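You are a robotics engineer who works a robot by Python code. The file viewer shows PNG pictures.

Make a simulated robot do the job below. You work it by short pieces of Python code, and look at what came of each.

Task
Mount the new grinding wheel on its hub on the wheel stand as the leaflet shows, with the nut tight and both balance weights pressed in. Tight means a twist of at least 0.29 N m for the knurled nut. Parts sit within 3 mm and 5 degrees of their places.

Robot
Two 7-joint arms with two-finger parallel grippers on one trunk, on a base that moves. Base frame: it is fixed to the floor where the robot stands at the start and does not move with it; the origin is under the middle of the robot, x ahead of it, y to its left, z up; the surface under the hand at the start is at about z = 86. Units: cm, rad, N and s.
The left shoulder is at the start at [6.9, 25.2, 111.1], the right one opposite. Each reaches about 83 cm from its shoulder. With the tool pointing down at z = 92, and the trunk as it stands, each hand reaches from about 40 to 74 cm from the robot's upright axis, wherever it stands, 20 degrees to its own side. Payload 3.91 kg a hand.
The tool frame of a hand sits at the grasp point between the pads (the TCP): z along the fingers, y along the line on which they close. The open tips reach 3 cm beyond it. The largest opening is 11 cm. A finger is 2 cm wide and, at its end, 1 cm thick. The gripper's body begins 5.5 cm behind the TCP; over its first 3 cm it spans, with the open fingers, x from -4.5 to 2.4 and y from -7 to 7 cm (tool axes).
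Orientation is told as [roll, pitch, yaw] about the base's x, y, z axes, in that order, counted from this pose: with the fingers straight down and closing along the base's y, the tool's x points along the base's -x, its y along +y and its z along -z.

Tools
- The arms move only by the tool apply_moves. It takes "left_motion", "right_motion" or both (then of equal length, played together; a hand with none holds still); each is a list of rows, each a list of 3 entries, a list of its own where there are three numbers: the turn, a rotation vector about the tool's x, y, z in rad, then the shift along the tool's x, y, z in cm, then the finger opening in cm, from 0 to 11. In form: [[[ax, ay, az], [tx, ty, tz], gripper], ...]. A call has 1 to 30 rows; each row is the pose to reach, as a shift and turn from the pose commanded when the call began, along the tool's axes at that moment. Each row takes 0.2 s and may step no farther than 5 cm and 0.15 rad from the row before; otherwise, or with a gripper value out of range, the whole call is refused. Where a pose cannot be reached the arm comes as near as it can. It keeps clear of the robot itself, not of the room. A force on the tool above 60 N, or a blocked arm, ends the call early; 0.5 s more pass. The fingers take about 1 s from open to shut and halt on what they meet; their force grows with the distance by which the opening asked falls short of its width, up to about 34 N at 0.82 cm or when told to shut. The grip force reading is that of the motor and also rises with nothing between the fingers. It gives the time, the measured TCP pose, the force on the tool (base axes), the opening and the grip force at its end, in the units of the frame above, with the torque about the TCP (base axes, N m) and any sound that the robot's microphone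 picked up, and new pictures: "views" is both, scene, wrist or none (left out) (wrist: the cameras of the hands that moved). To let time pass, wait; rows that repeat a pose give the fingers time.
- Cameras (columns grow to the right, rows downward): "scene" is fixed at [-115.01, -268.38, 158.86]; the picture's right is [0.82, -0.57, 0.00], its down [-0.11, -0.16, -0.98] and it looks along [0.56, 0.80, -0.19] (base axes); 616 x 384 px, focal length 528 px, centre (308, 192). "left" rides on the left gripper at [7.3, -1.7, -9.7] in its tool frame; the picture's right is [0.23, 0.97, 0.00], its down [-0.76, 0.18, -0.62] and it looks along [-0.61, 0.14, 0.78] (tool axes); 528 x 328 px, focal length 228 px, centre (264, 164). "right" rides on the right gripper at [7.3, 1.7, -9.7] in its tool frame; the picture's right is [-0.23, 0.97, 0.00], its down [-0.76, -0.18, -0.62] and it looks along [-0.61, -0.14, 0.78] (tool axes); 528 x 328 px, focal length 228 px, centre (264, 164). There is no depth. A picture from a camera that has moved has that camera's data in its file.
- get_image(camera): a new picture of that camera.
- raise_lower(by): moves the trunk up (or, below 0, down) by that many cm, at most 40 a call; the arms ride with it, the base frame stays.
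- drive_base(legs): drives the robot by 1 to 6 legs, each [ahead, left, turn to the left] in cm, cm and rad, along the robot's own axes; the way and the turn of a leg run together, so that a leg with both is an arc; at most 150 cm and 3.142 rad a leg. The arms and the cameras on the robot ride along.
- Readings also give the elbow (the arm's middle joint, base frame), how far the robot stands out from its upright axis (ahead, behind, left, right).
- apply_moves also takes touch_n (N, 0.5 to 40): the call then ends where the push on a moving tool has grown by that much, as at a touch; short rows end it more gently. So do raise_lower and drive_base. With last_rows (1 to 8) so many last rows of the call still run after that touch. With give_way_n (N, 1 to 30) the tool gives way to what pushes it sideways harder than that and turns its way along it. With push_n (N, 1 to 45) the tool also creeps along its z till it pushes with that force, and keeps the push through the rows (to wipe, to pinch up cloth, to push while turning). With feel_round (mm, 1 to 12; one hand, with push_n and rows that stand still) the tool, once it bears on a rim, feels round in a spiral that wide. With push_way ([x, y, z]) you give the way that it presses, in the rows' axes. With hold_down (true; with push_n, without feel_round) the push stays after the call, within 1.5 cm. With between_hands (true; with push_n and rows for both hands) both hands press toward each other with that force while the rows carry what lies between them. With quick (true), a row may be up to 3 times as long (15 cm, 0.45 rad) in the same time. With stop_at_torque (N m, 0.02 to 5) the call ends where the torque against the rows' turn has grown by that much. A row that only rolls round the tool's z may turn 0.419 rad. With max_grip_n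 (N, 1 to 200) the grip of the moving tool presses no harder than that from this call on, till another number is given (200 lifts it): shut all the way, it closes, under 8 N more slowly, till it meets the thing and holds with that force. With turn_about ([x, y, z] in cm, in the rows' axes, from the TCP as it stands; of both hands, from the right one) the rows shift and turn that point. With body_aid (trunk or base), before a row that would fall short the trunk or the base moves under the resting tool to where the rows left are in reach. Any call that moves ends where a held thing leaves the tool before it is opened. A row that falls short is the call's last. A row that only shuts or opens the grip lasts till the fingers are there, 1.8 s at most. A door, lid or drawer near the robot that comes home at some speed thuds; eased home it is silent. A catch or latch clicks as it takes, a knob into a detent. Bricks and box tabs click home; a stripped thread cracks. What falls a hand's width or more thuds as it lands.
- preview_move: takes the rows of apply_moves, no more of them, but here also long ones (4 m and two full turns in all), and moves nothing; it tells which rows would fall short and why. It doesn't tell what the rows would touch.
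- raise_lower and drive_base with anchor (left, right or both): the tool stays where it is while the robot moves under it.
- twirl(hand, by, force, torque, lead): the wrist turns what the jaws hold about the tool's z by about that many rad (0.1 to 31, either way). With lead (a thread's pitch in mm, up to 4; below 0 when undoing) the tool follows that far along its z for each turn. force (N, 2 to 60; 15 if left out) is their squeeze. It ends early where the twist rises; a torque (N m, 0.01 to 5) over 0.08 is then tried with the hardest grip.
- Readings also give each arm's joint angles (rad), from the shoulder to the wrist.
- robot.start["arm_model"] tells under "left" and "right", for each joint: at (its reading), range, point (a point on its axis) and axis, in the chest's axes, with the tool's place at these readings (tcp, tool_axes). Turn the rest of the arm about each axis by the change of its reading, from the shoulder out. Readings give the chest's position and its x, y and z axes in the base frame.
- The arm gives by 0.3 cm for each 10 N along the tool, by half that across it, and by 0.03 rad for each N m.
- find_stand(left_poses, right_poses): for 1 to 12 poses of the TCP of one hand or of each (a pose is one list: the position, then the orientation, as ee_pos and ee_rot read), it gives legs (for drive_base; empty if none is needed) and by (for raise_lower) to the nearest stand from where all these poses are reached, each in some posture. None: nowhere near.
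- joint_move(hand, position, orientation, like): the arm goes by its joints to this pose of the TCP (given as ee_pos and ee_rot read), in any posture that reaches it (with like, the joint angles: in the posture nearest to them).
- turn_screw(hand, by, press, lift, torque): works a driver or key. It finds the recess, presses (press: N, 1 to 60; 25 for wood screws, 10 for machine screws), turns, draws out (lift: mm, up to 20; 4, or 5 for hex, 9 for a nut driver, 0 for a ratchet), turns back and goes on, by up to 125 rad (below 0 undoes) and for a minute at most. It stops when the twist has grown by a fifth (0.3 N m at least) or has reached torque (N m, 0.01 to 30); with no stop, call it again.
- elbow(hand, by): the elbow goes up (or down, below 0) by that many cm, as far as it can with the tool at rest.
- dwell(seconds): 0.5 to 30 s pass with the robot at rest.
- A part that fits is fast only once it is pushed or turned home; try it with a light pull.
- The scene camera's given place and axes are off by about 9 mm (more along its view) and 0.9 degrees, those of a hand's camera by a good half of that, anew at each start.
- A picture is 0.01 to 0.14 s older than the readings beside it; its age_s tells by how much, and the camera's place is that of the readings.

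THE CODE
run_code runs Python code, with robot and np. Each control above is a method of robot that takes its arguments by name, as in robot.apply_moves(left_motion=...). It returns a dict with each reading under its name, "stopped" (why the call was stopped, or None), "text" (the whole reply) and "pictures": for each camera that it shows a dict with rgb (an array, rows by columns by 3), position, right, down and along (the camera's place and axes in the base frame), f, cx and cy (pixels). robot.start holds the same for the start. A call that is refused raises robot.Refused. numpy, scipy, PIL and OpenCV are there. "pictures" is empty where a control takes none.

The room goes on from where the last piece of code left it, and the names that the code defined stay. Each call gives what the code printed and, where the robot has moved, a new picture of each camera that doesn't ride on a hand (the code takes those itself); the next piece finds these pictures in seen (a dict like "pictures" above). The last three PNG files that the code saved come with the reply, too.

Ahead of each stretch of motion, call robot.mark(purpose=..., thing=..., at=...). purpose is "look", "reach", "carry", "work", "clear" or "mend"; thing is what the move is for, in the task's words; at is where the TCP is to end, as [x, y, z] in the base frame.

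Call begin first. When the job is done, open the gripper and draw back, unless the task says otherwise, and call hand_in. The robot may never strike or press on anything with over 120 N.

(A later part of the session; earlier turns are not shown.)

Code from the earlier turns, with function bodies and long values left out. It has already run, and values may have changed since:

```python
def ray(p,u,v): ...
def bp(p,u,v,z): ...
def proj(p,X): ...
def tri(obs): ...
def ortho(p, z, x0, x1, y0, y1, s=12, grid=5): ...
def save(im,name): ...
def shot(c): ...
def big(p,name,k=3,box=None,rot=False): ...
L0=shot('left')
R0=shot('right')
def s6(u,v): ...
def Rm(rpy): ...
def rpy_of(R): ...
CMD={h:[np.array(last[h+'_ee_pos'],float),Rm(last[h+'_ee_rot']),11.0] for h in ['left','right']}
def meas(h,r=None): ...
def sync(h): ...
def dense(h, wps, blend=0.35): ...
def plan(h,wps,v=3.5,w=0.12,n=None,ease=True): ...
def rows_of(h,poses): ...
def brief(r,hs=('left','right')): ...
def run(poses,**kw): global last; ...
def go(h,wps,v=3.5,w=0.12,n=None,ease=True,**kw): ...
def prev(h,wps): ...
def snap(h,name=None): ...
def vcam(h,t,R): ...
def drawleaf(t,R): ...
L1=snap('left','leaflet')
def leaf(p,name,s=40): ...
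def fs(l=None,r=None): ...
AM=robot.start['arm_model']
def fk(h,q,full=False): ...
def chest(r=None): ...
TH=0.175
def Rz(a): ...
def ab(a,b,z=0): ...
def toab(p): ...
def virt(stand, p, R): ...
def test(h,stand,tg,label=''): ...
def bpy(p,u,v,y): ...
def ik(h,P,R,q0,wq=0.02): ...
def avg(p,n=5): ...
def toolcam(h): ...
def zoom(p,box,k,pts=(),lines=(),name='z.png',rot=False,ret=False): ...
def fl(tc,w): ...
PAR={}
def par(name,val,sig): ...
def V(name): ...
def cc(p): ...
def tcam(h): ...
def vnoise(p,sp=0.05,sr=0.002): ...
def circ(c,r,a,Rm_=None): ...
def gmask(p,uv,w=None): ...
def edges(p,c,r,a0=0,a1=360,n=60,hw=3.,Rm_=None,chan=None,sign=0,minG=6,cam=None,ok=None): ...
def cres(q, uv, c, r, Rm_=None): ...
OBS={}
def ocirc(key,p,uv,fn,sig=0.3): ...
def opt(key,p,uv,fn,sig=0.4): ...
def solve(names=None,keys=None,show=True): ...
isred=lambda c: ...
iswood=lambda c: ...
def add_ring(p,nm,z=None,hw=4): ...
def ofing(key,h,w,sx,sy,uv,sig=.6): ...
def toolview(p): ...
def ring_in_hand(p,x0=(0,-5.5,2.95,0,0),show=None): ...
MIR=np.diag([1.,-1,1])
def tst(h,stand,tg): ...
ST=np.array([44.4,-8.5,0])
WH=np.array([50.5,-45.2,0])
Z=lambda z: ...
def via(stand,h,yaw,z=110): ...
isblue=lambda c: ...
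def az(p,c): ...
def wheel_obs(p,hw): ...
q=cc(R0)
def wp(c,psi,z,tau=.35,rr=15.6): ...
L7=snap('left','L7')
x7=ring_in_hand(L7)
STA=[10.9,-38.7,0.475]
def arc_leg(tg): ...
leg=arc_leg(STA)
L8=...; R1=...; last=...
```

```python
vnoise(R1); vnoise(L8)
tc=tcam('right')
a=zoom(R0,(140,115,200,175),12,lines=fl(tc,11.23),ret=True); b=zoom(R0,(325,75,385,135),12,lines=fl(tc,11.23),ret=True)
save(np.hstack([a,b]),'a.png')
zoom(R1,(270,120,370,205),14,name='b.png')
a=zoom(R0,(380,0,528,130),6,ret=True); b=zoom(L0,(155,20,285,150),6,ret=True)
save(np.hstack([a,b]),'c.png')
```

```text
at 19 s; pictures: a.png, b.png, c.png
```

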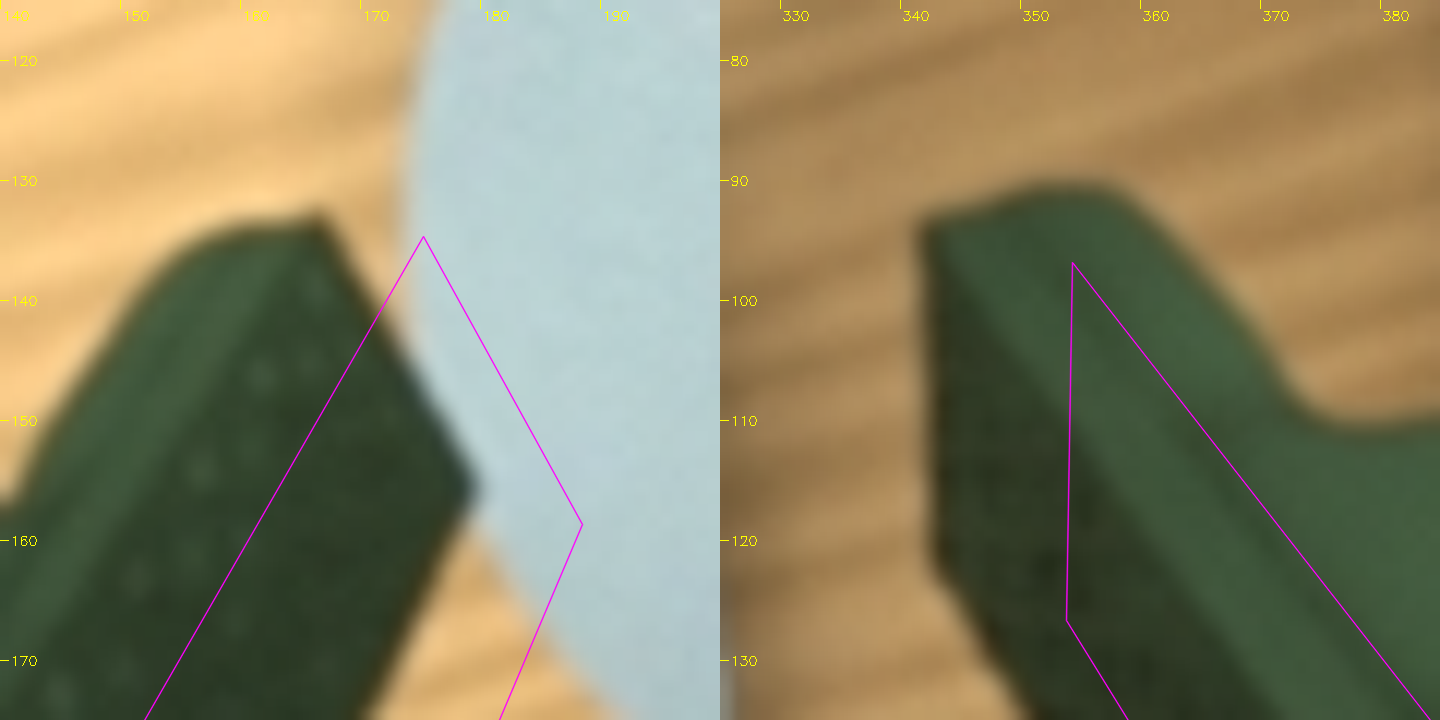

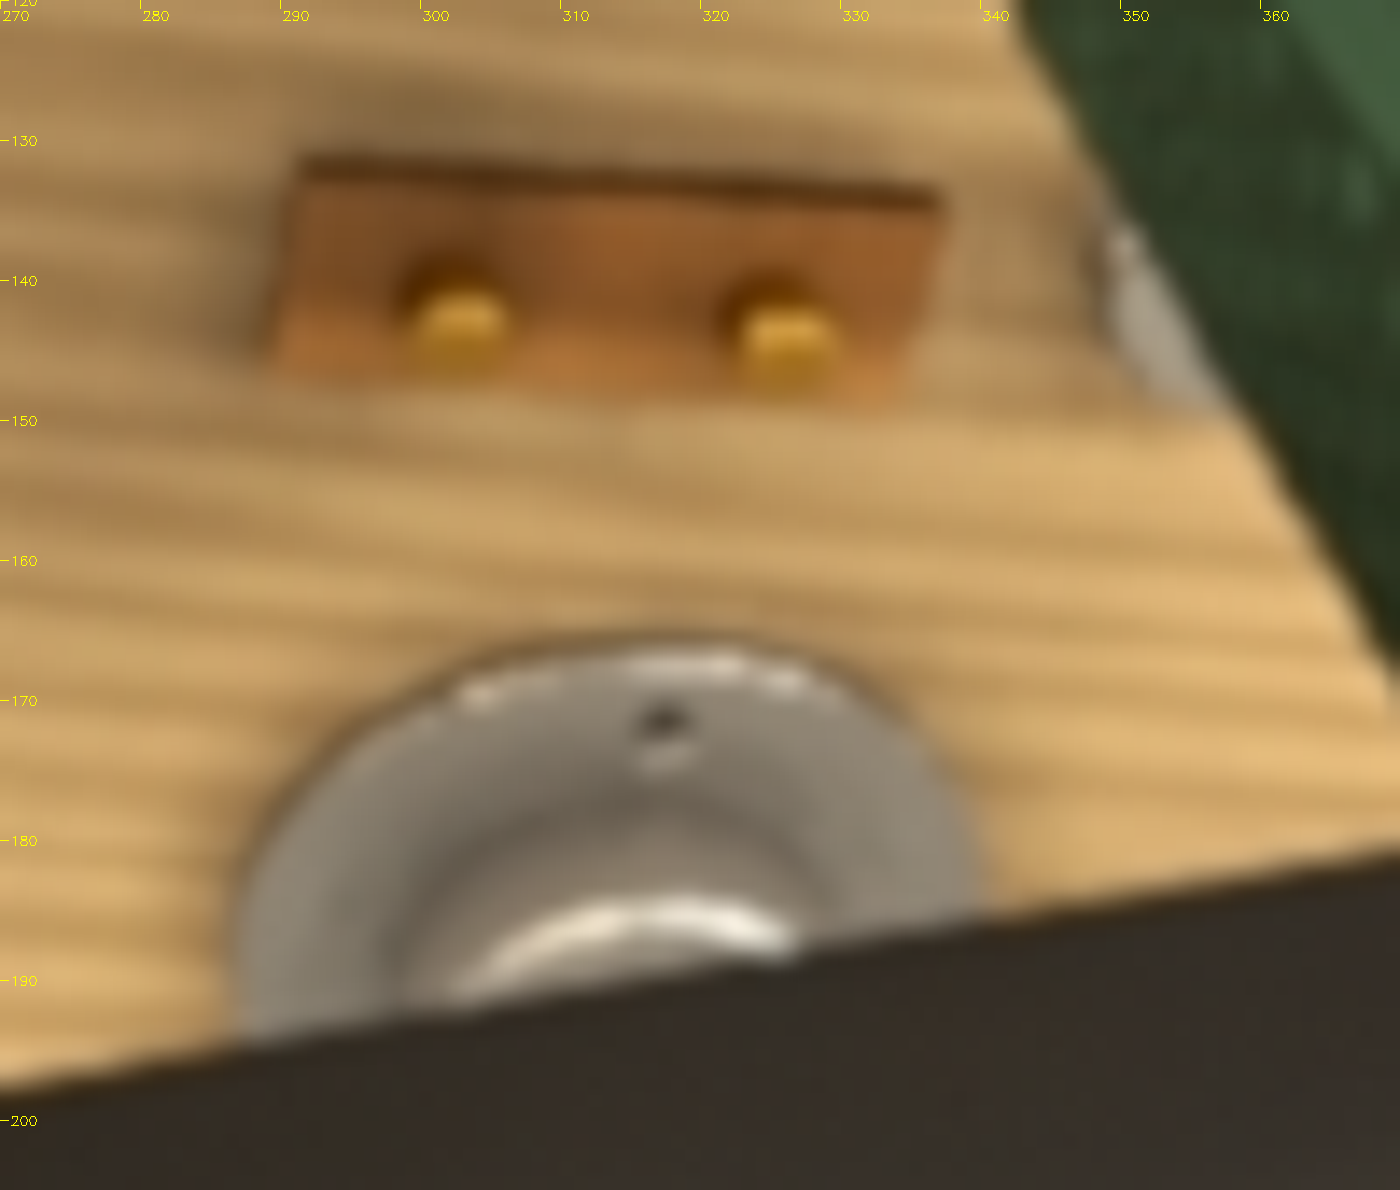

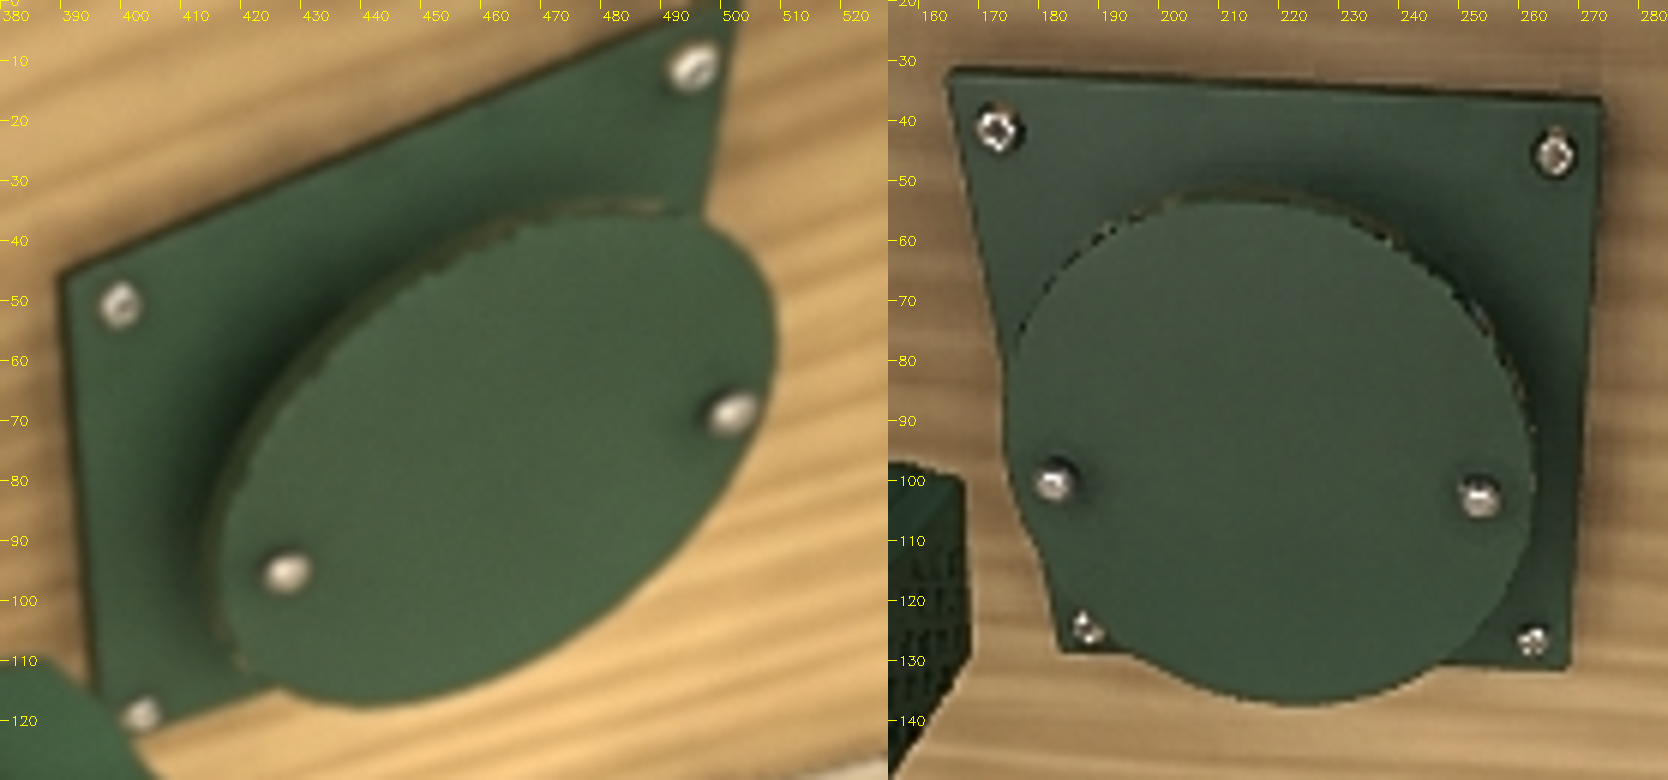

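```python
PAR['cam_right'][2][:3]=.5
ofing('g1','right',11,1,-1,(166.8,131.8)); ofing('g2','right',11,-1,-1,(180.3,155.8)); ofing('g3','right',11,1,1,(341.3,93.0)); ofing('g4','right',11,-1,1,(342.3,122.3))
par('st',[44.4,-8.5,TH],np.array([2,2,.1])); par('std',[91.3,6.6,5.4,91.7,8.1,86.6,6.9,86.8],.6)
def stp(a,b,z): return np.array([V('st')[0],V('st')[1],0])+Rz(V('st')[2])@np.array([a,b,z])
def spin(s): return stp(0,s*V('std')[2],V('std')[3])
def scorn(a,b): return stp(a*V('std')[4],b*V('std')[4],V('std')[5])
def sscrew(a,b): return stp(a*V('std')[6],b*V('std')[6],V('std')[7])
opt('L0p1',L0,(182.8,100.0),lambda: spin(-1)); opt('L0p2',L0,(253.5,102.6),lambda: spin(1))
opt('R0p1',R0,(427.6,95.3),lambda: spin(-1),.5); opt('R0p2',R0,(502.0,68.6),lambda: spin(1),.5)
for k,(a,b,uv) in enumerate([(-1,-1,(173.3,41.4)),(-1,1,(266.2,45.5)),(1,-1,(188.2,124.6)),(1,1,(262.4,126.8))]): opt(f'L0s{k}',L0,uv,lambda a=a,b=b: sscrew(a,b))
for k,(a,b,uv) in enumerate([(-1,-1,(400.0,50.8)),(-1,1,(495.4,11.0)),(1,-1,(403.6,119.0))]): opt(f'R0s{k}',R0,uv,lambda a=a,b=b: sscrew(a,b),.5)
opt('R1s',R1,(528-60/3,328-742/3),lambda: sscrew(1,-1),.7)
opt('L0c1',L0,(183.4,128.8),lambda: scorn(1,-1)); opt('L0c2',L0,(268.7,131.7),lambda: scorn(1,1))
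par('wh',[49.5,-45.3],2); par('whd',[15.1,3.82,90.0,88.0],np.array([1,.05,1,1]))
solve(show=['cam_left','cam_right','st','std'])
isgreen=lambda c: c[1]>c[0]*1.03 and c[1]>c[2]
def stand_obs(p,hw=2):
    fn=lambda: ([*V('st')[:2],V('std')[0]],V('std')[1]); a0=az(p,V('st'))
    uv=edges(p,*fn(),a0+95,a0+265,n=50,hw=hw,chan=[1,0,0],sign=1,minG=20,ok=lambda a,b: isgreen(a) and b[0]>110)
    ocirc(p['name']+'_sttop',p,uv,fn); return uv
for hw in (4,2):
    for p in (L0,R0): stand_obs(p,hw)
    EE=[wheel_obs(p,hw) for p in (L0,R0,R1)]
    add_ring(R0,'br',hw=hw); add_ring(R1,'br',hw=hw)
    solve(show=['cam_left','cam_right','st','std','wh','whd','br','v_R0','v_R1','v_L0'] if hw==2 else False)
zoom(R1,(240,0,528,200),5,pts=np.vstack(EE[2]),name='a.png')
```

```text
cam_left [ 0.222 -0.073  0.28   0.004 -0.002  0.01 ] +- [0.03  0.045 0.061 0.002 0.002 0.002]
cam_right [ 0.666  0.295 -0.192  0.002 -0.002  0.006] +- [0.062 0.067 0.078 0.004 0.003 0.002]
st [44.219 -8.133  0.178] +- [0.104 0.057 0.003]
std [91.3    6.6    5.23  92.321  8.068 86.842  6.839 87.238] +- [0.6   0.6   0.037 0.187 0.085 0.258 0.032 0.202]
{'L0_bl0': 0.21, 'L0_bl1': 0.24, 'L1_bl0': 0.21, 'L1_bl1': 0.24, 'L2_bl0': 0.19, 'L2_bl1': 0.25, 'L0_br0': 0.16, 'L0_br1': 0.18, 'f1': 0.18, 'f2': 0.35, 'f3': 0.16, 'f4': 0.22, 'f5': 0.07, 'f6': 0.08, 'f7': 0.19, 'L3_bl0': 0.31, 'L3_bl1': 0.33, 'g1': 0.12, 'g2': 0.28, 'g3': 0.19, 'g4': 0.05, 'L0p1': 0.14, 'L0p2': 0.15, 'R0p1': 0.27, 'R0p2': 0.04, 'L0s0': 0.14, 'L0s1': 0.13, 'L0s2': 0.31, 'L0s3': 0.1, 'R0s0': 0.18, 'R0s1': 0.26, 'R0s2': 0.23, 'R1s': 0.14, 'L0c1': 0.04, 'L0c2': 0.03}
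cam_left [ 0.213 -0.09   0.308  0.004 -0.001  0.009] +- [0.029 0.044 0.055 0.002 0.002 0.001]
cam_right [ 0.613  0.274 -0.207  0.     0.001  0.008] +- [0.04  0.053 0.071 0.002 0.002 0.002]
v_L0 [ 0.024  0.009 -0.016 -0.    -0.001 -0.   ] +- [0.04  0.046 0.043 0.001 0.001 0.001]
br [ 72.653 -18.099] +- [0.086 0.059]
v_R0 [ 0.003  0.004  0.043  0.001  0.    -0.002] +- [0.042 0.045 0.043 0.001 0.002 0.002]
wh [ 49.798 -44.753] +- [0.075 0.05 ]
whd [15.044  3.788 90.444 88.607] +- [0.023 0.014 0.063 0.076]
v_R1 [-0.006 -0.019 -0.032 -0.    -0.     0.001] +- [0.046 0.045 0.046 0.002 0.002 0.002]
st [44.268 -8.107  0.178] +- [0.06  0.047 0.003]
std [91.903  6.579  5.222 92.447  8.052 86.891  6.82  87.39 ] +- [0.086 0.033 0.034 0.091 0.079 0.192 0.02  0.085]
{'L0_bl0': 0.23, 'L0_bl1': 0.23, 'L1_bl0': 0.22, 'L1_bl1': 0.24, 'L2_bl0': 0.19, 'L2_bl1': 0.24, 'L0_br0': 0.19, 'L0_br1': 0.16, 'f1': 0.17, 'f2': 0.33, 'f3': 0.19, 'f4': 0.31, 'f5': 0.13, 'f6': 0.12, 'f7': 0.14, 'L3_bl0': 0.31, 'L3_bl1': 0.33, 'g1': 0.14, 'g2': 0.27, 'g3': 0.15, 'g4': 0.09, 'L0p1': 0.28, 'L0p2': 0.4, 'R0p1': 0.34, 'R0p2': 0.3, 'L0s0': 0.2, 'L0s1': 0.24, 'L0s2': 0.14, 'L0s3': 0.24, 'R0s0': 0.19, 'R0s1': 0.14, 'R0s2': 0.29, 'R1s': 0.63, 'L0c1': 0.07, 'L0c2': 0.05, 'L0_sttop': 0.51, 'R0_sttop': 0.12, 'L0_wh0': 0.17, 'R0_wh0': 0.35, 'R0_wh1': 0.27, 'R0_wh2': 0.18, 'R0_wh3': 0.37, 'R1_wh0': 0.35, 'R1_wh1': 0.8, 'R1_wh2': 0.29, 'R1_wh3': 0.22, 'R0_br0': 0.25, 'R0_br1': 0.49, 'R1_br0': 0.18}
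at 19 s; pictures: a.png
```

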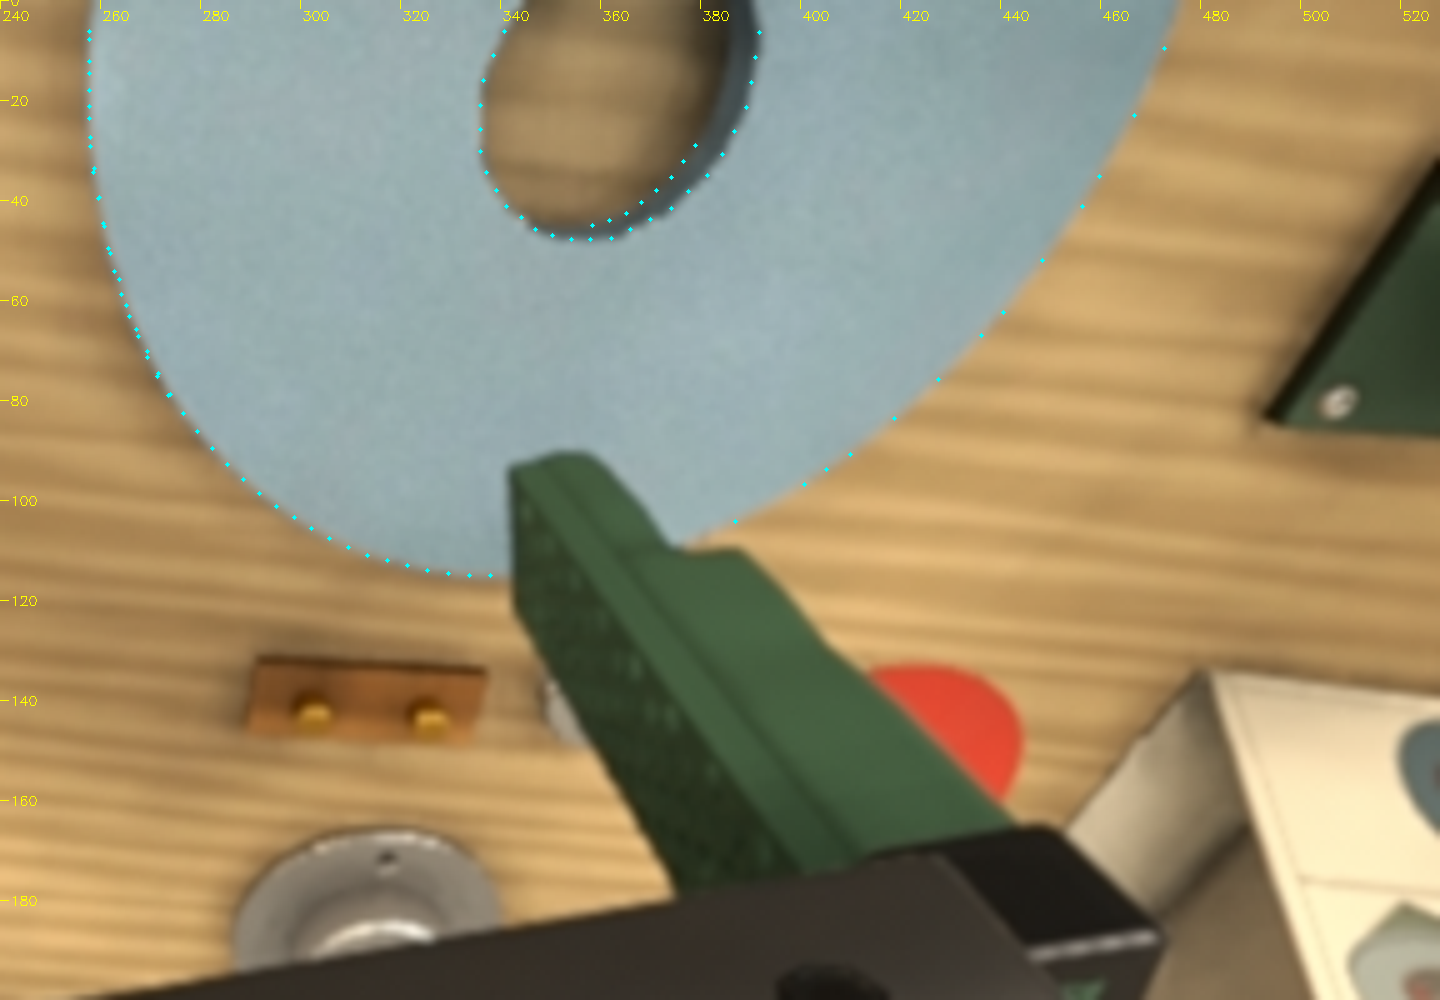

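```python
del OBS['R1_wh1']
q=cc(R1)
print('hole',bp(q,317.5,172.8,87)); print('w',bp(q,303,144.5,88.4),bp(q,326.4,145.6,88.4))
print('far hole L1',bp(cc(L1),528-1538/3,328-938/3,87))
save(ortho(q,87,62,100,-56,-22,30,2),'a.png')
cp,cR=chest()
def ikw(h,p,R,q0):
    cp,cR=chest(); q,e1,e2=ik(h,cR.T@(np.array(p,float)-cp),cR.T@R,np.array(q0,float))
    P,Rt,pts,axs=fk(h,q,True); return q.round(3),round(e1,2),round(e2,3),(cp+cR@pts[3]).round(1)
qL=np.array([2.281,0.995,-1.597,1.227,-1.513,1.751,-1.557])
print(AM['left']['axis'],AM['right']['axis'])
for yaw in (-0.2,-1.3):
    print(ikw('right',[78,-42,104],Rm([0,0,yaw]),qL))
    print(ikw('right',[87,-38.5,90.5],Rm([0,0,yaw]),qL))
```

```text
hole [ 80.994 -38.265  87.   ]
w [ 73.266 -44.979  88.4  ] [ 72.35  -40.056  88.4  ]
far hole L1 [ 90.956 -36.481  87.   ]
[[0.0, -1.0, 0.0], [-0.7509, 0.0, 0.6604], [-0.6574, -0.0958, -0.7474], [0.7244, -0.3534, -0.5919], [0.2813, 0.9354, -0.2142], [0.8649, -0.1504, 0.4789], [-0.4842, 0.0013, 0.8749]] [[0.0, -1.0, 0.0], [-0.799, 0.0, -0.6014], [-0.2703, -0.8933, 0.3591], [-0.8408, 0.4007, 0.3638], [0.5405, 0.5862, 0.6035], [-0.5321, 0.7938, -0.2945], [0.4842, -0.0001, -0.8749]]
(array([ 2.289,  0.807, -1.555,  1.359, -1.46 ,  1.768, -1.903]), np.float64(0.0), np.float64(0.0), array([ 60.2, -66.4, 116.6]))
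(array([ 2.06 ,  0.502, -1.612,  0.729, -1.542,  1.529, -2.24 ]), np.float64(0.0), np.float64(0.0), array([ 61.6, -56. , 110.7]))
(array([ 2.309,  0.807, -1.588,  1.359, -1.443,  1.754, -0.805]), np.float64(0.0), np.float64(0.0), array([ 60.1, -66.4, 117. ]))
(array([ 2.062,  0.502, -1.618,  0.729, -1.538,  1.528, -1.14 ]), np.float64(0.0), np.float64(0.0), array([ 61.6, -56. , 110.7]))
at 19 s; pictures: a.png
```

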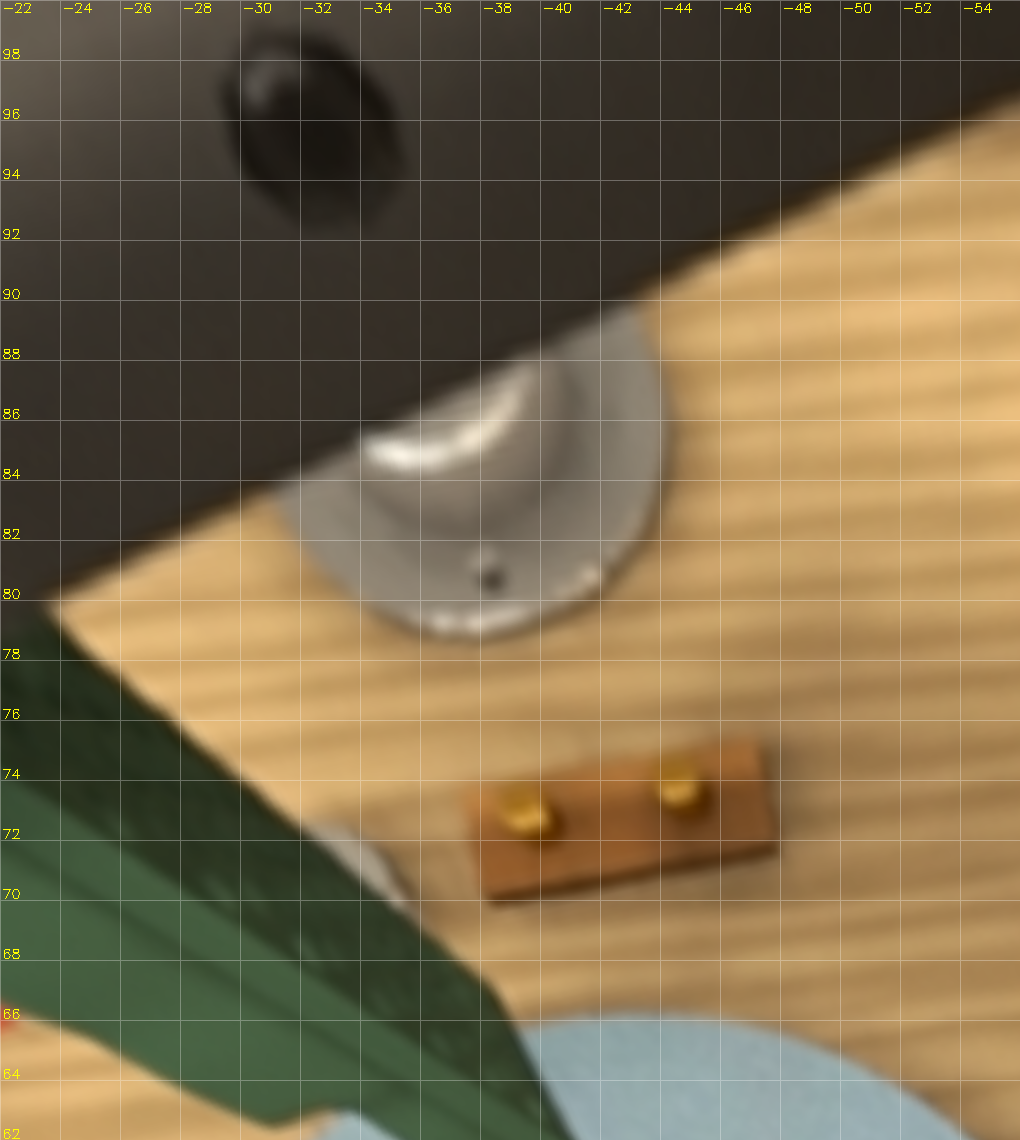

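```python
qT=ikw('right',[73,-41.5,106],Rm([0,0,.176]),qL); print(qT)
qa=np.array(last['right_joint angles'])
for t in np.linspace(0,1,9):
    P,Rt,pts,axs=fk('right',qa+t*(qT[0]-qa),True); print(round(t,2),(cp+cR@P).round(1),rpy_of(cR@Rt).round(2),'elbow',(cp+cR@pts[3]).round(0),'a',toab(cp+cR@P)[0].round(1))
r=prev('right',[([73,-41.5,106],Rm([0,0,.176]),11),([86,-37.4,100],Rm([0,0,.176]),11),([86,-37.4,90.4],Rm([0,0,.176]),11)])
```

```text
(array([ 2.319,  0.86 , -1.514,  1.564, -1.409,  1.812, -2.114]), np.float64(0.0), np.float64(0.0), array([ 59.6, -68.2, 117.2]))
0.0 [ 56.4 -58.5 118.5] [-0.    0.    0.47] elbow [ 42. -84. 128.] a 45.4
0.12 [ 59.2 -62.  116.5] [ 0.15 -0.02  0.3 ] elbow [ 42. -86. 123.] a 47.5
0.25 [ 61.9 -63.5 113.3] [0.28 0.   0.19] elbow [ 43. -87. 118.] a 49.9
0.38 [ 64.6 -62.6 109.7] [0.37 0.06 0.13] elbow [ 45. -87. 113.] a 52.7
0.5 [ 67.  -59.5 106.7] [0.41 0.11 0.13] elbow [ 49. -85. 110.] a 55.6
0.62 [ 69.  -54.9 104.8] [0.39 0.14 0.15] elbow [ 52. -81. 109.] a 58.4
0.75 [ 70.5 -49.8 104. ] [0.32 0.14 0.17] elbow [ 56. -77. 110.] a 60.8
0.88 [ 71.7 -45.  104.4] [0.18 0.1  0.18] elbow [ 58. -73. 113.] a 62.8
1.0 [ 73.  -41.5 106. ] [ 0.   -0.    0.18] elbow [ 60. -68. 117.] a 64.7
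right hand would fall short: row 2, 3 (row 2: joint 2 at its end (1 is at the shoulder); short by 2.5 cm and 0.0 rad; another posture of the arm reaches the last pose; with body_aid the robot looks for a place from which the rows are in reach)
at 19 s; pictures: scene
```

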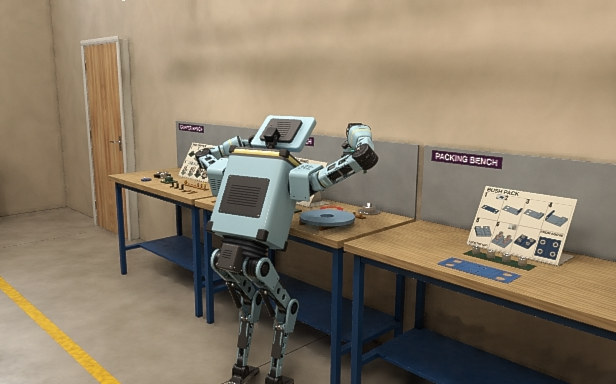

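```python
robot.mark(purpose='reach',thing='hub',at=[86,-37.4,90.4])
last=robot.joint_move(hand='right',position=[73,-41.5,106],orientation=[0,0,.176],like=qT[0].tolist()); brief(last,['right'])
CMD['right']=[np.array([73,-41.5,106.]),Rm([0,0,.176]),11.]
R2=snap('right','R2'); avg(R2); vnoise(R2); big(R2,'r.png',3,rot=True)
save(ortho(cc(R2),87,62,100,-56,-10,30,2),'a.png')
prev('right',[([85,-37.6,98],Rm([0,0,.176]),11),([86,-37.4,90.4],Rm([0,0,.176]),11)])
```

```text
t 23.2 stopped None
  right [73.0, -41.55, 106.12] [0.003, -0.004, 0.178] F [0.7, 1.2, -0.1] T [0.02, 0.0, -0.01] w 10.99 0.0 q [2.304, 0.862, -1.492, 1.571, -1.419, 1.82, -2.112]
every row is in reach
at 23 s; pictures: scene, r.png, a.png
```

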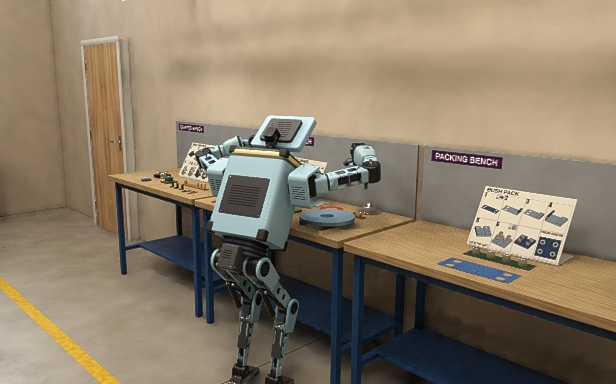

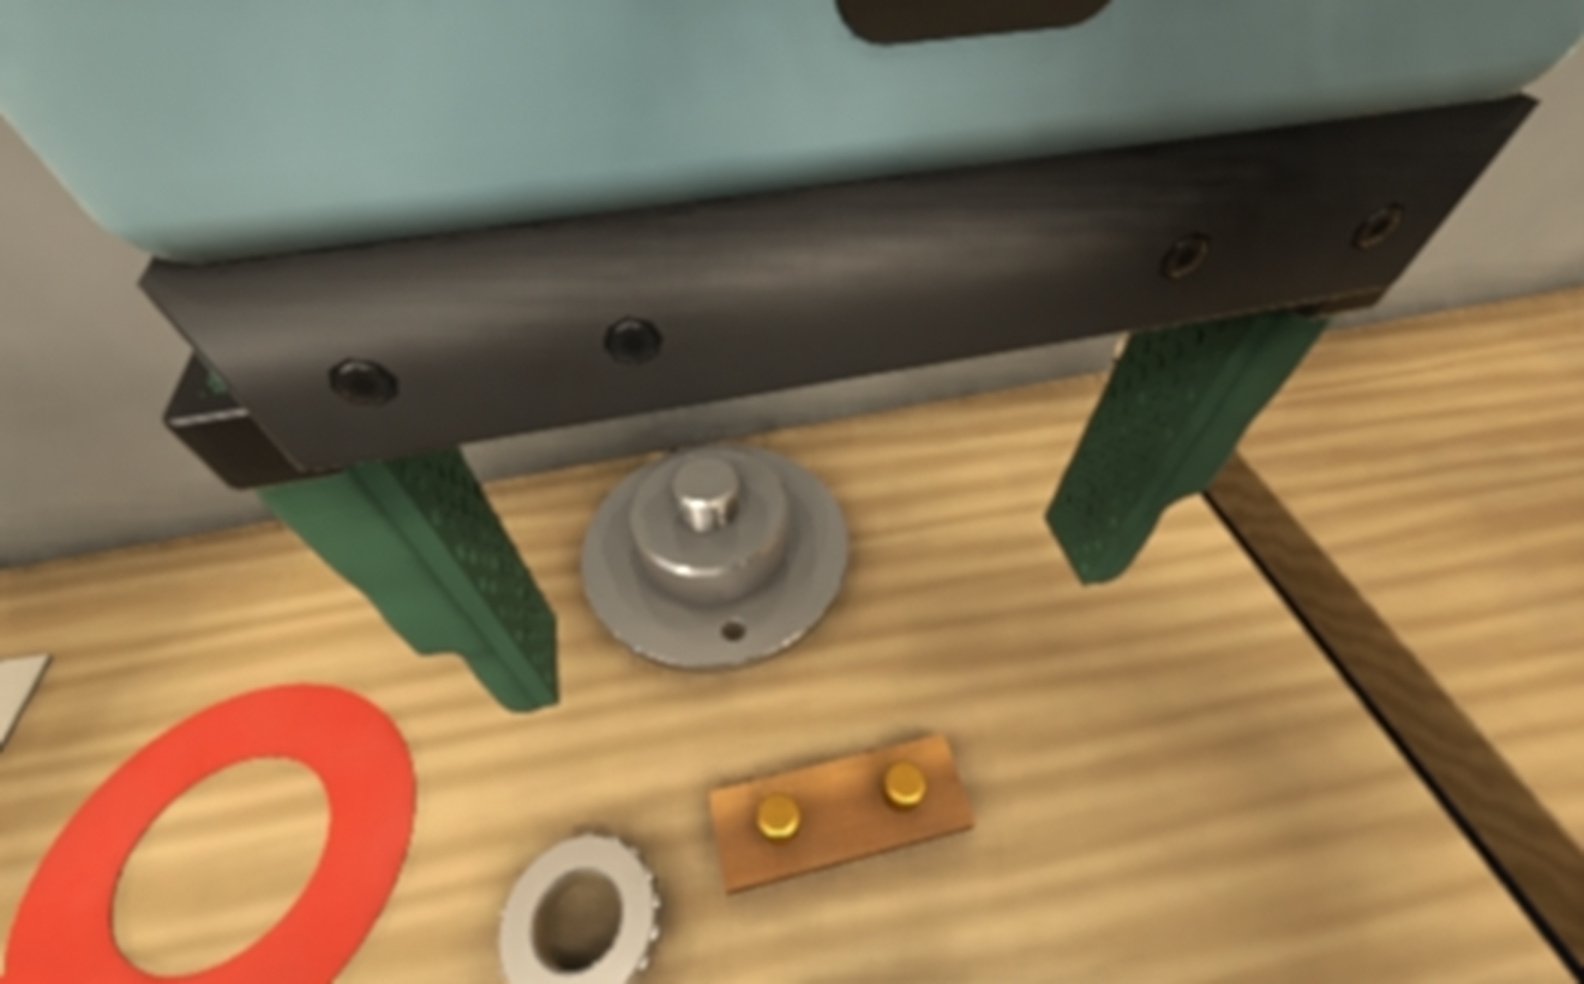

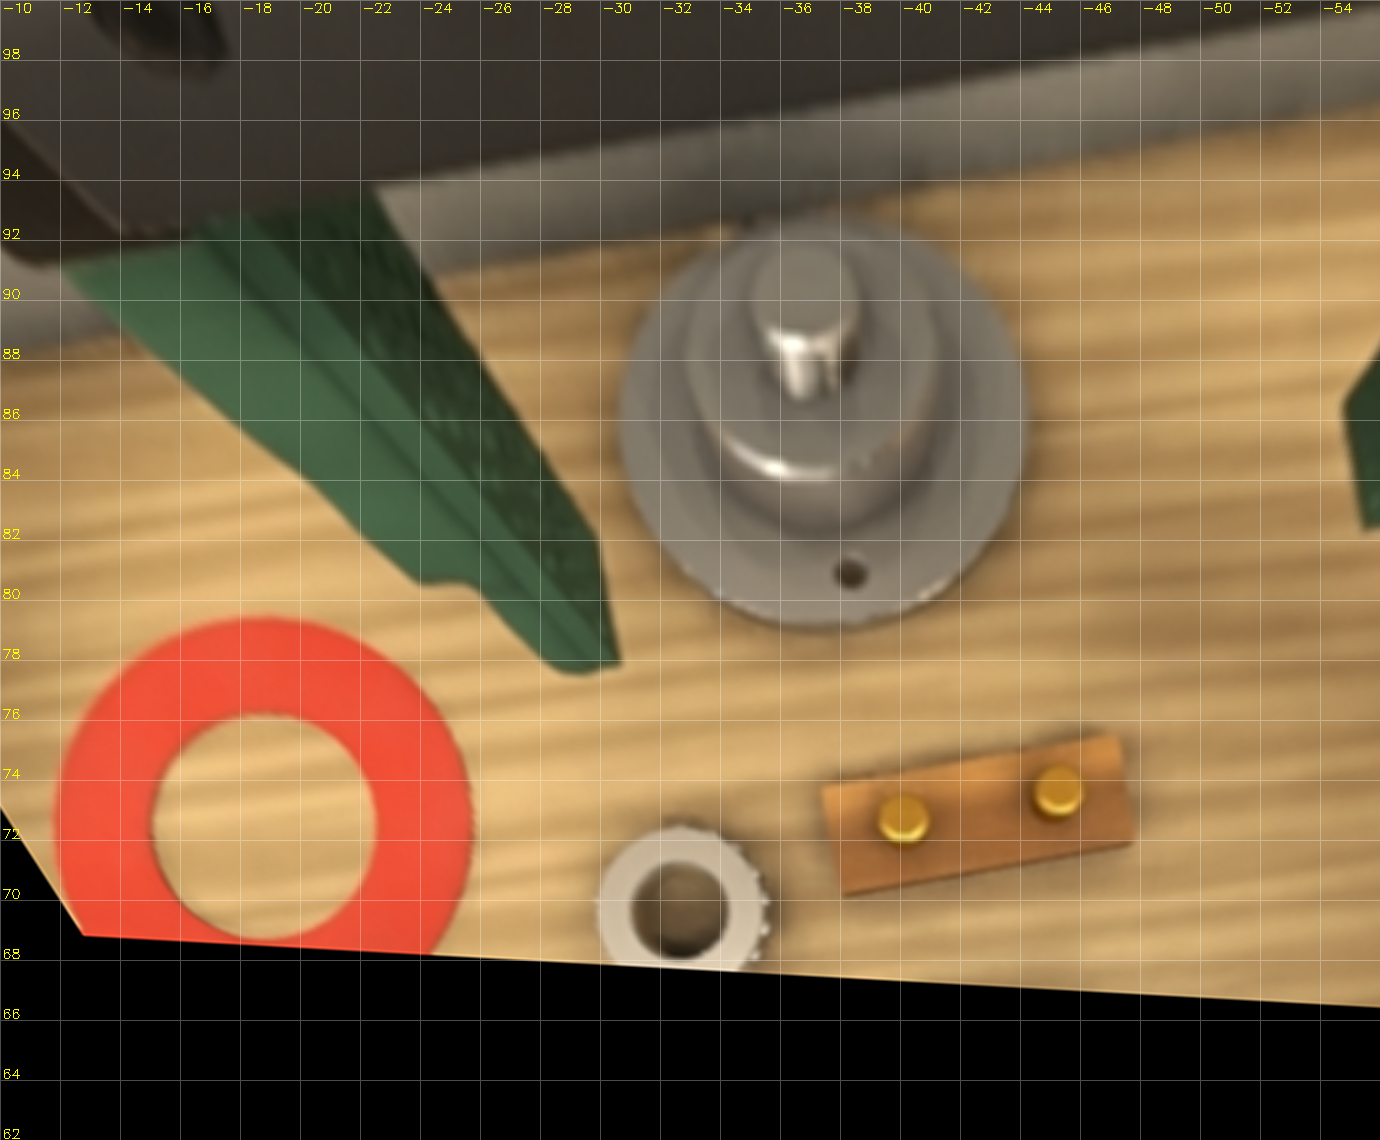

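```python
add_ring(R2,'br',hw=3)
par('hub',[85.95,-37.45,0.17],np.array([1,1,.2])); par('hubd',[6.8,87.0,0.55],np.array([.3,.3,.15]))
def hubp(a,b,z): return np.array([V('hub')[0],V('hub')[1],0])+Rz(V('hub')[2])@np.array([a,b,z])
isgrey=lambda c: c[0]<1.32*c[2]+8
def hub_obs(p,hw=2,hole=True):
    fn=lambda: (hubp(0,0,V('hubd')[1]),V('hubd')[0]); a0=az(p,V('hub'))
    uv=np.vstack([edges(p,*fn(),a0+s,a0+s+70,n=20,hw=hw,chan=[1,0,-1],sign=1,minG=8,ok=lambda a,b: isgrey(a) and not isgrey(b)) for s in (75,215)])
    ocirc(p['name']+'_hubf',p,uv,fn)
    fb=lambda: (hubp(0,0,86.0),V('hubd')[0])
    u3=edges(p,*fb(),a0-50,a0+50,n=20,hw=hw,chan=[1,0,-1],sign=1,minG=8)
    ocirc(p['name']+'_hubb',p,u3,fb,.8)
    fh=lambda: (hubp(-V('std')[2],0,V('hubd')[1]),V('hubd')[2])
    u2=edges(p,*fh(),n=16,hw=1.5,chan=[1,1,1],sign=1,minG=10)
    if hole: ocirc(p['name']+'_hubh',p,u2,fh)
    return np.vstack([uv,u2,u3])
opt('R1hole',R1,(317.5,172.8),lambda: hubp(-V('std')[2],0,V('hubd')[1]),.7)
for it in range(2):
    E=hub_obs(R2); hub_obs(R1,hole=False)
    solve(show=['cam_right','hub','hubd','br','v_R2'] if it else False)
q=cc(R2); A=np.linspace(0,6.29,100)
zoom(R2,(235,95,345,190),12,pts=E,lines=[proj(q,circ(hubp(0,0,z),r_,A)) for z,r_ in ((87,3.75),(89.8,3.75),(89.8,1.5),(91.8,1.5))],name='a.png')
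S2=shot('scene'); 
zoom(S2,(320,130,400,230),12,lines=[proj(S2,[[73,-41.5,103],[73,-41.5,135]]),proj(S2,[ab(64.7+8,-53.6,103),ab(64.7+8,-53.6,135)])],name='b.png')
```

```text
cam_right [ 0.61   0.285 -0.165  0.003  0.001  0.008] +- [0.035 0.049 0.06  0.002 0.002 0.001]
br [ 72.563 -18.127] +- [0.072 0.045]
v_R2 [ 0.018  0.03  -0.043  0.     0.001  0.001] +- [0.045 0.043 0.041 0.001 0.002 0.002]
hub [ 86.083 -37.372   0.173] +- [0.091 0.063 0.005]
hubd [ 6.851 86.694  0.485] +- [0.027 0.093 0.012]
{'L0_bl0': 0.24, 'L0_bl1': 0.23, 'L1_bl0': 0.23, 'L1_bl1': 0.25, 'L2_bl0': 0.18, 'L2_bl1': 0.23, 'L0_br0': 0.18, 'L0_br1': 0.17, 'f1': 0.2, 'f2': 0.33, 'f3': 0.19, 'f4': 0.26, 'f5': 0.11, 'f6': 0.1, 'f7': 0.15, 'L3_bl0': 0.31, 'L3_bl1': 0.34, 'g1': 0.17, 'g2': 0.19, 'g3': 0.13, 'g4': 0.08, 'L0p1': 0.28, 'L0p2': 0.45, 'R0p1': 0.65, 'R0p2': 0.3, 'L0s0': 0.2, 'L0s1': 0.26, 'L0s2': 0.11, 'L0s3': 0.26, 'R0s0': 0.2, 'R0s1': 0.17, 'R0s2': 0.25, 'R1s': 0.67, 'L0c1': 0.07, 'L0c2': 0.05, 'L0_sttop': 0.51, 'R0_sttop': 0.12, 'L0_wh0': 0.17, 'R0_wh0': 0.34, 'R0_wh1': 0.28, 'R0_wh2': 0.19, 'R0_wh3': 0.3, 'R1_wh0': 0.16, 'R1_wh2': 0.3, 'R1_wh3': 0.23, 'R0_br0': 0.22, 'R0_br1': 0.54, 'R1_br0': 0.19, 'R2_br0': 0.21, 'R2_br1': 0.23, 'R1hole': 0.53, 'R2_hubf': 0.23, 'R2_hubb': 0.54, 'R2_hubh': 0.2, 'R1_hubf': 0.22, 'R1_hubb': 0.35}
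at 23 s; pictures: a.png, b.png
```

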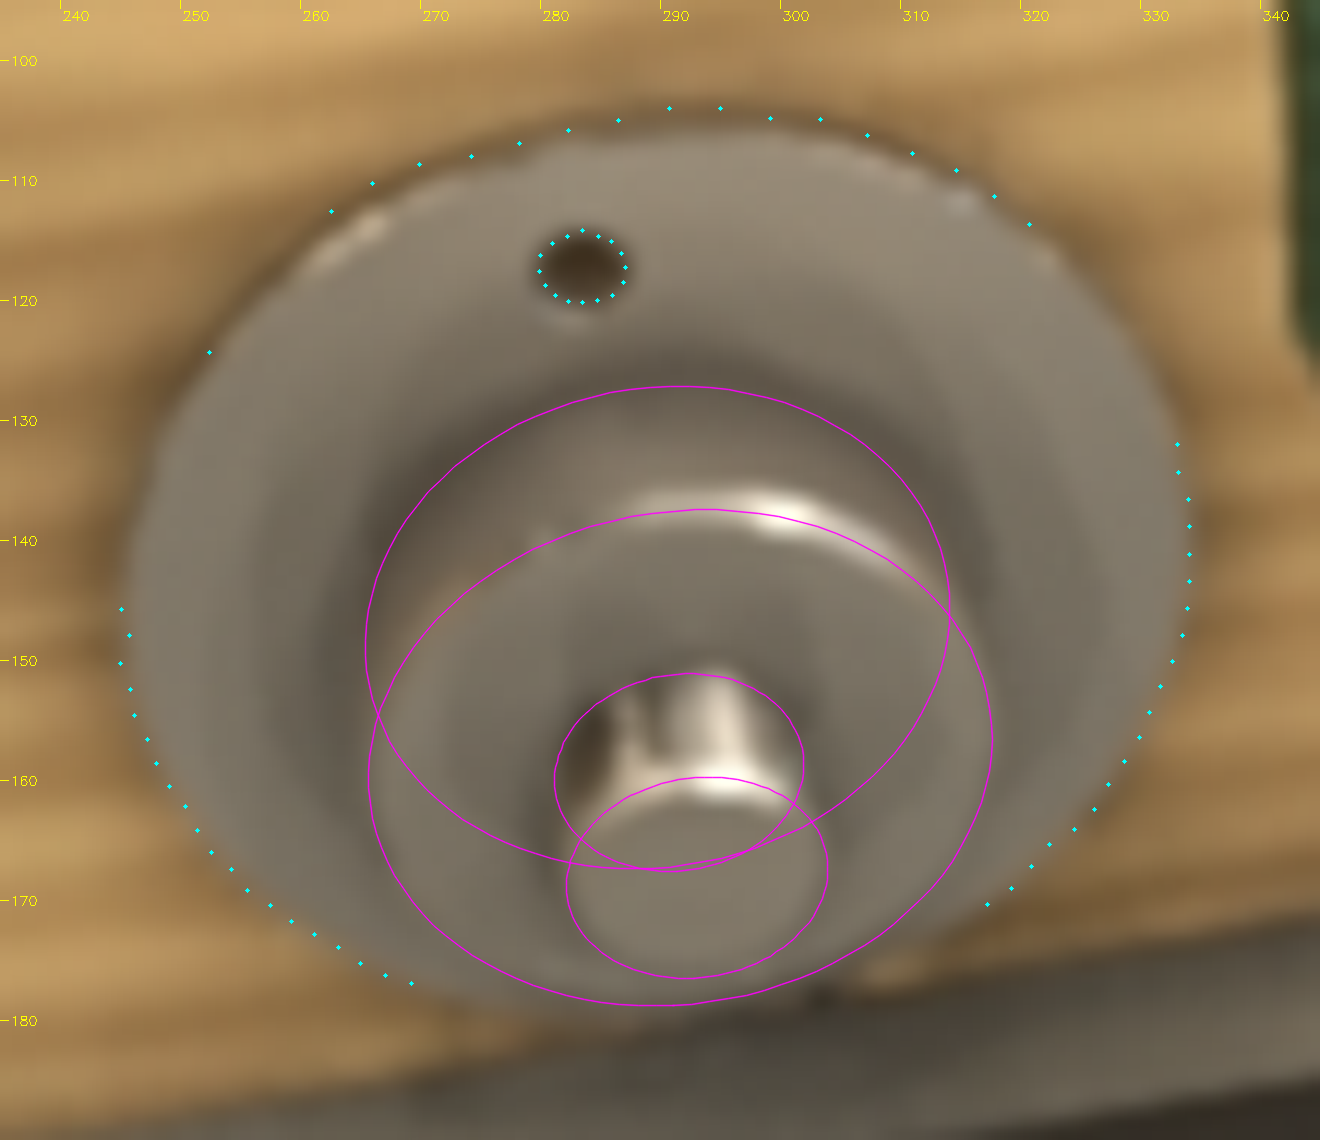

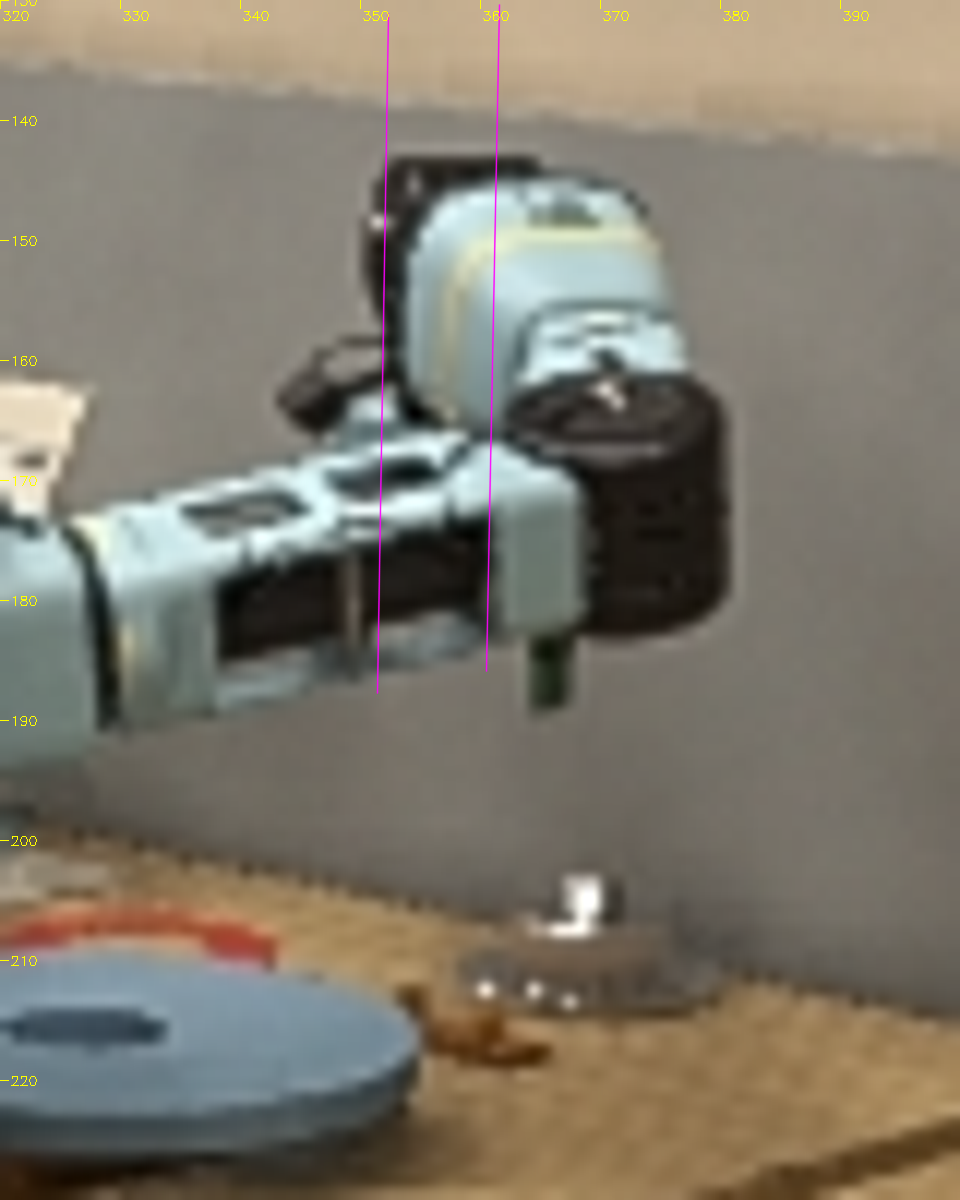

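```python
hx,hy,hyaw=V('hub')
RH=Rm([0,0,hyaw])
go('right',[([83.5,-38.2,99.5],RH,10.3),([hx,hy,95],RH,9.8),([hx,hy,90.5],RH,9.6)],v=3.2)
R3=snap('right','R3'); avg(R3); vnoise(R3); big(R3,'r.png',3,rot=True)
def toolpose(p,cal=True):
    q=cc(p) if cal else p; t=tcam(p['hand']) if cal else toolcam(p['hand'])
    A=np.stack([q[k] for k in ('right','down','along')],1); B=np.stack([t[k] for k in ('right','down','along')],1)
    R=A@B.T; return q['position']-R@t['position'],R
t,R=toolpose(R3); print(t,rpy_of(R))
q=cc(R3)
zoom(R3,(130,0,400,215),6,lines=[proj(q,circ(hubp(0,0,z),r_,A)) for z,r_ in ((86.8,6.85),(87,3.77),(89.7,3.77),(89.7,1.5),(91.9,1.5))]+[proj(q,circ(hubp(-5.22,0,z),.55,A)) for z in (86,86.9)],name='a.png')
```

```text
t 25.4 stopped None
  right [86.15, -37.29, 90.35] [0.003, 0.001, 0.179] F [-0.4, -0.3, 0.5] T [-0.04, 0.0, 0.02] w 9.69 0.2 q [2.039, 0.508, -1.552, 0.787, -1.59, 1.546, -2.566]
  > right joints allow a turn about the tool's z of: [5.585, -0.349]
[ 86.107 -37.161  90.545] [0.003 0.001 0.176]
at 25 s; pictures: scene, r.png, a.png
```

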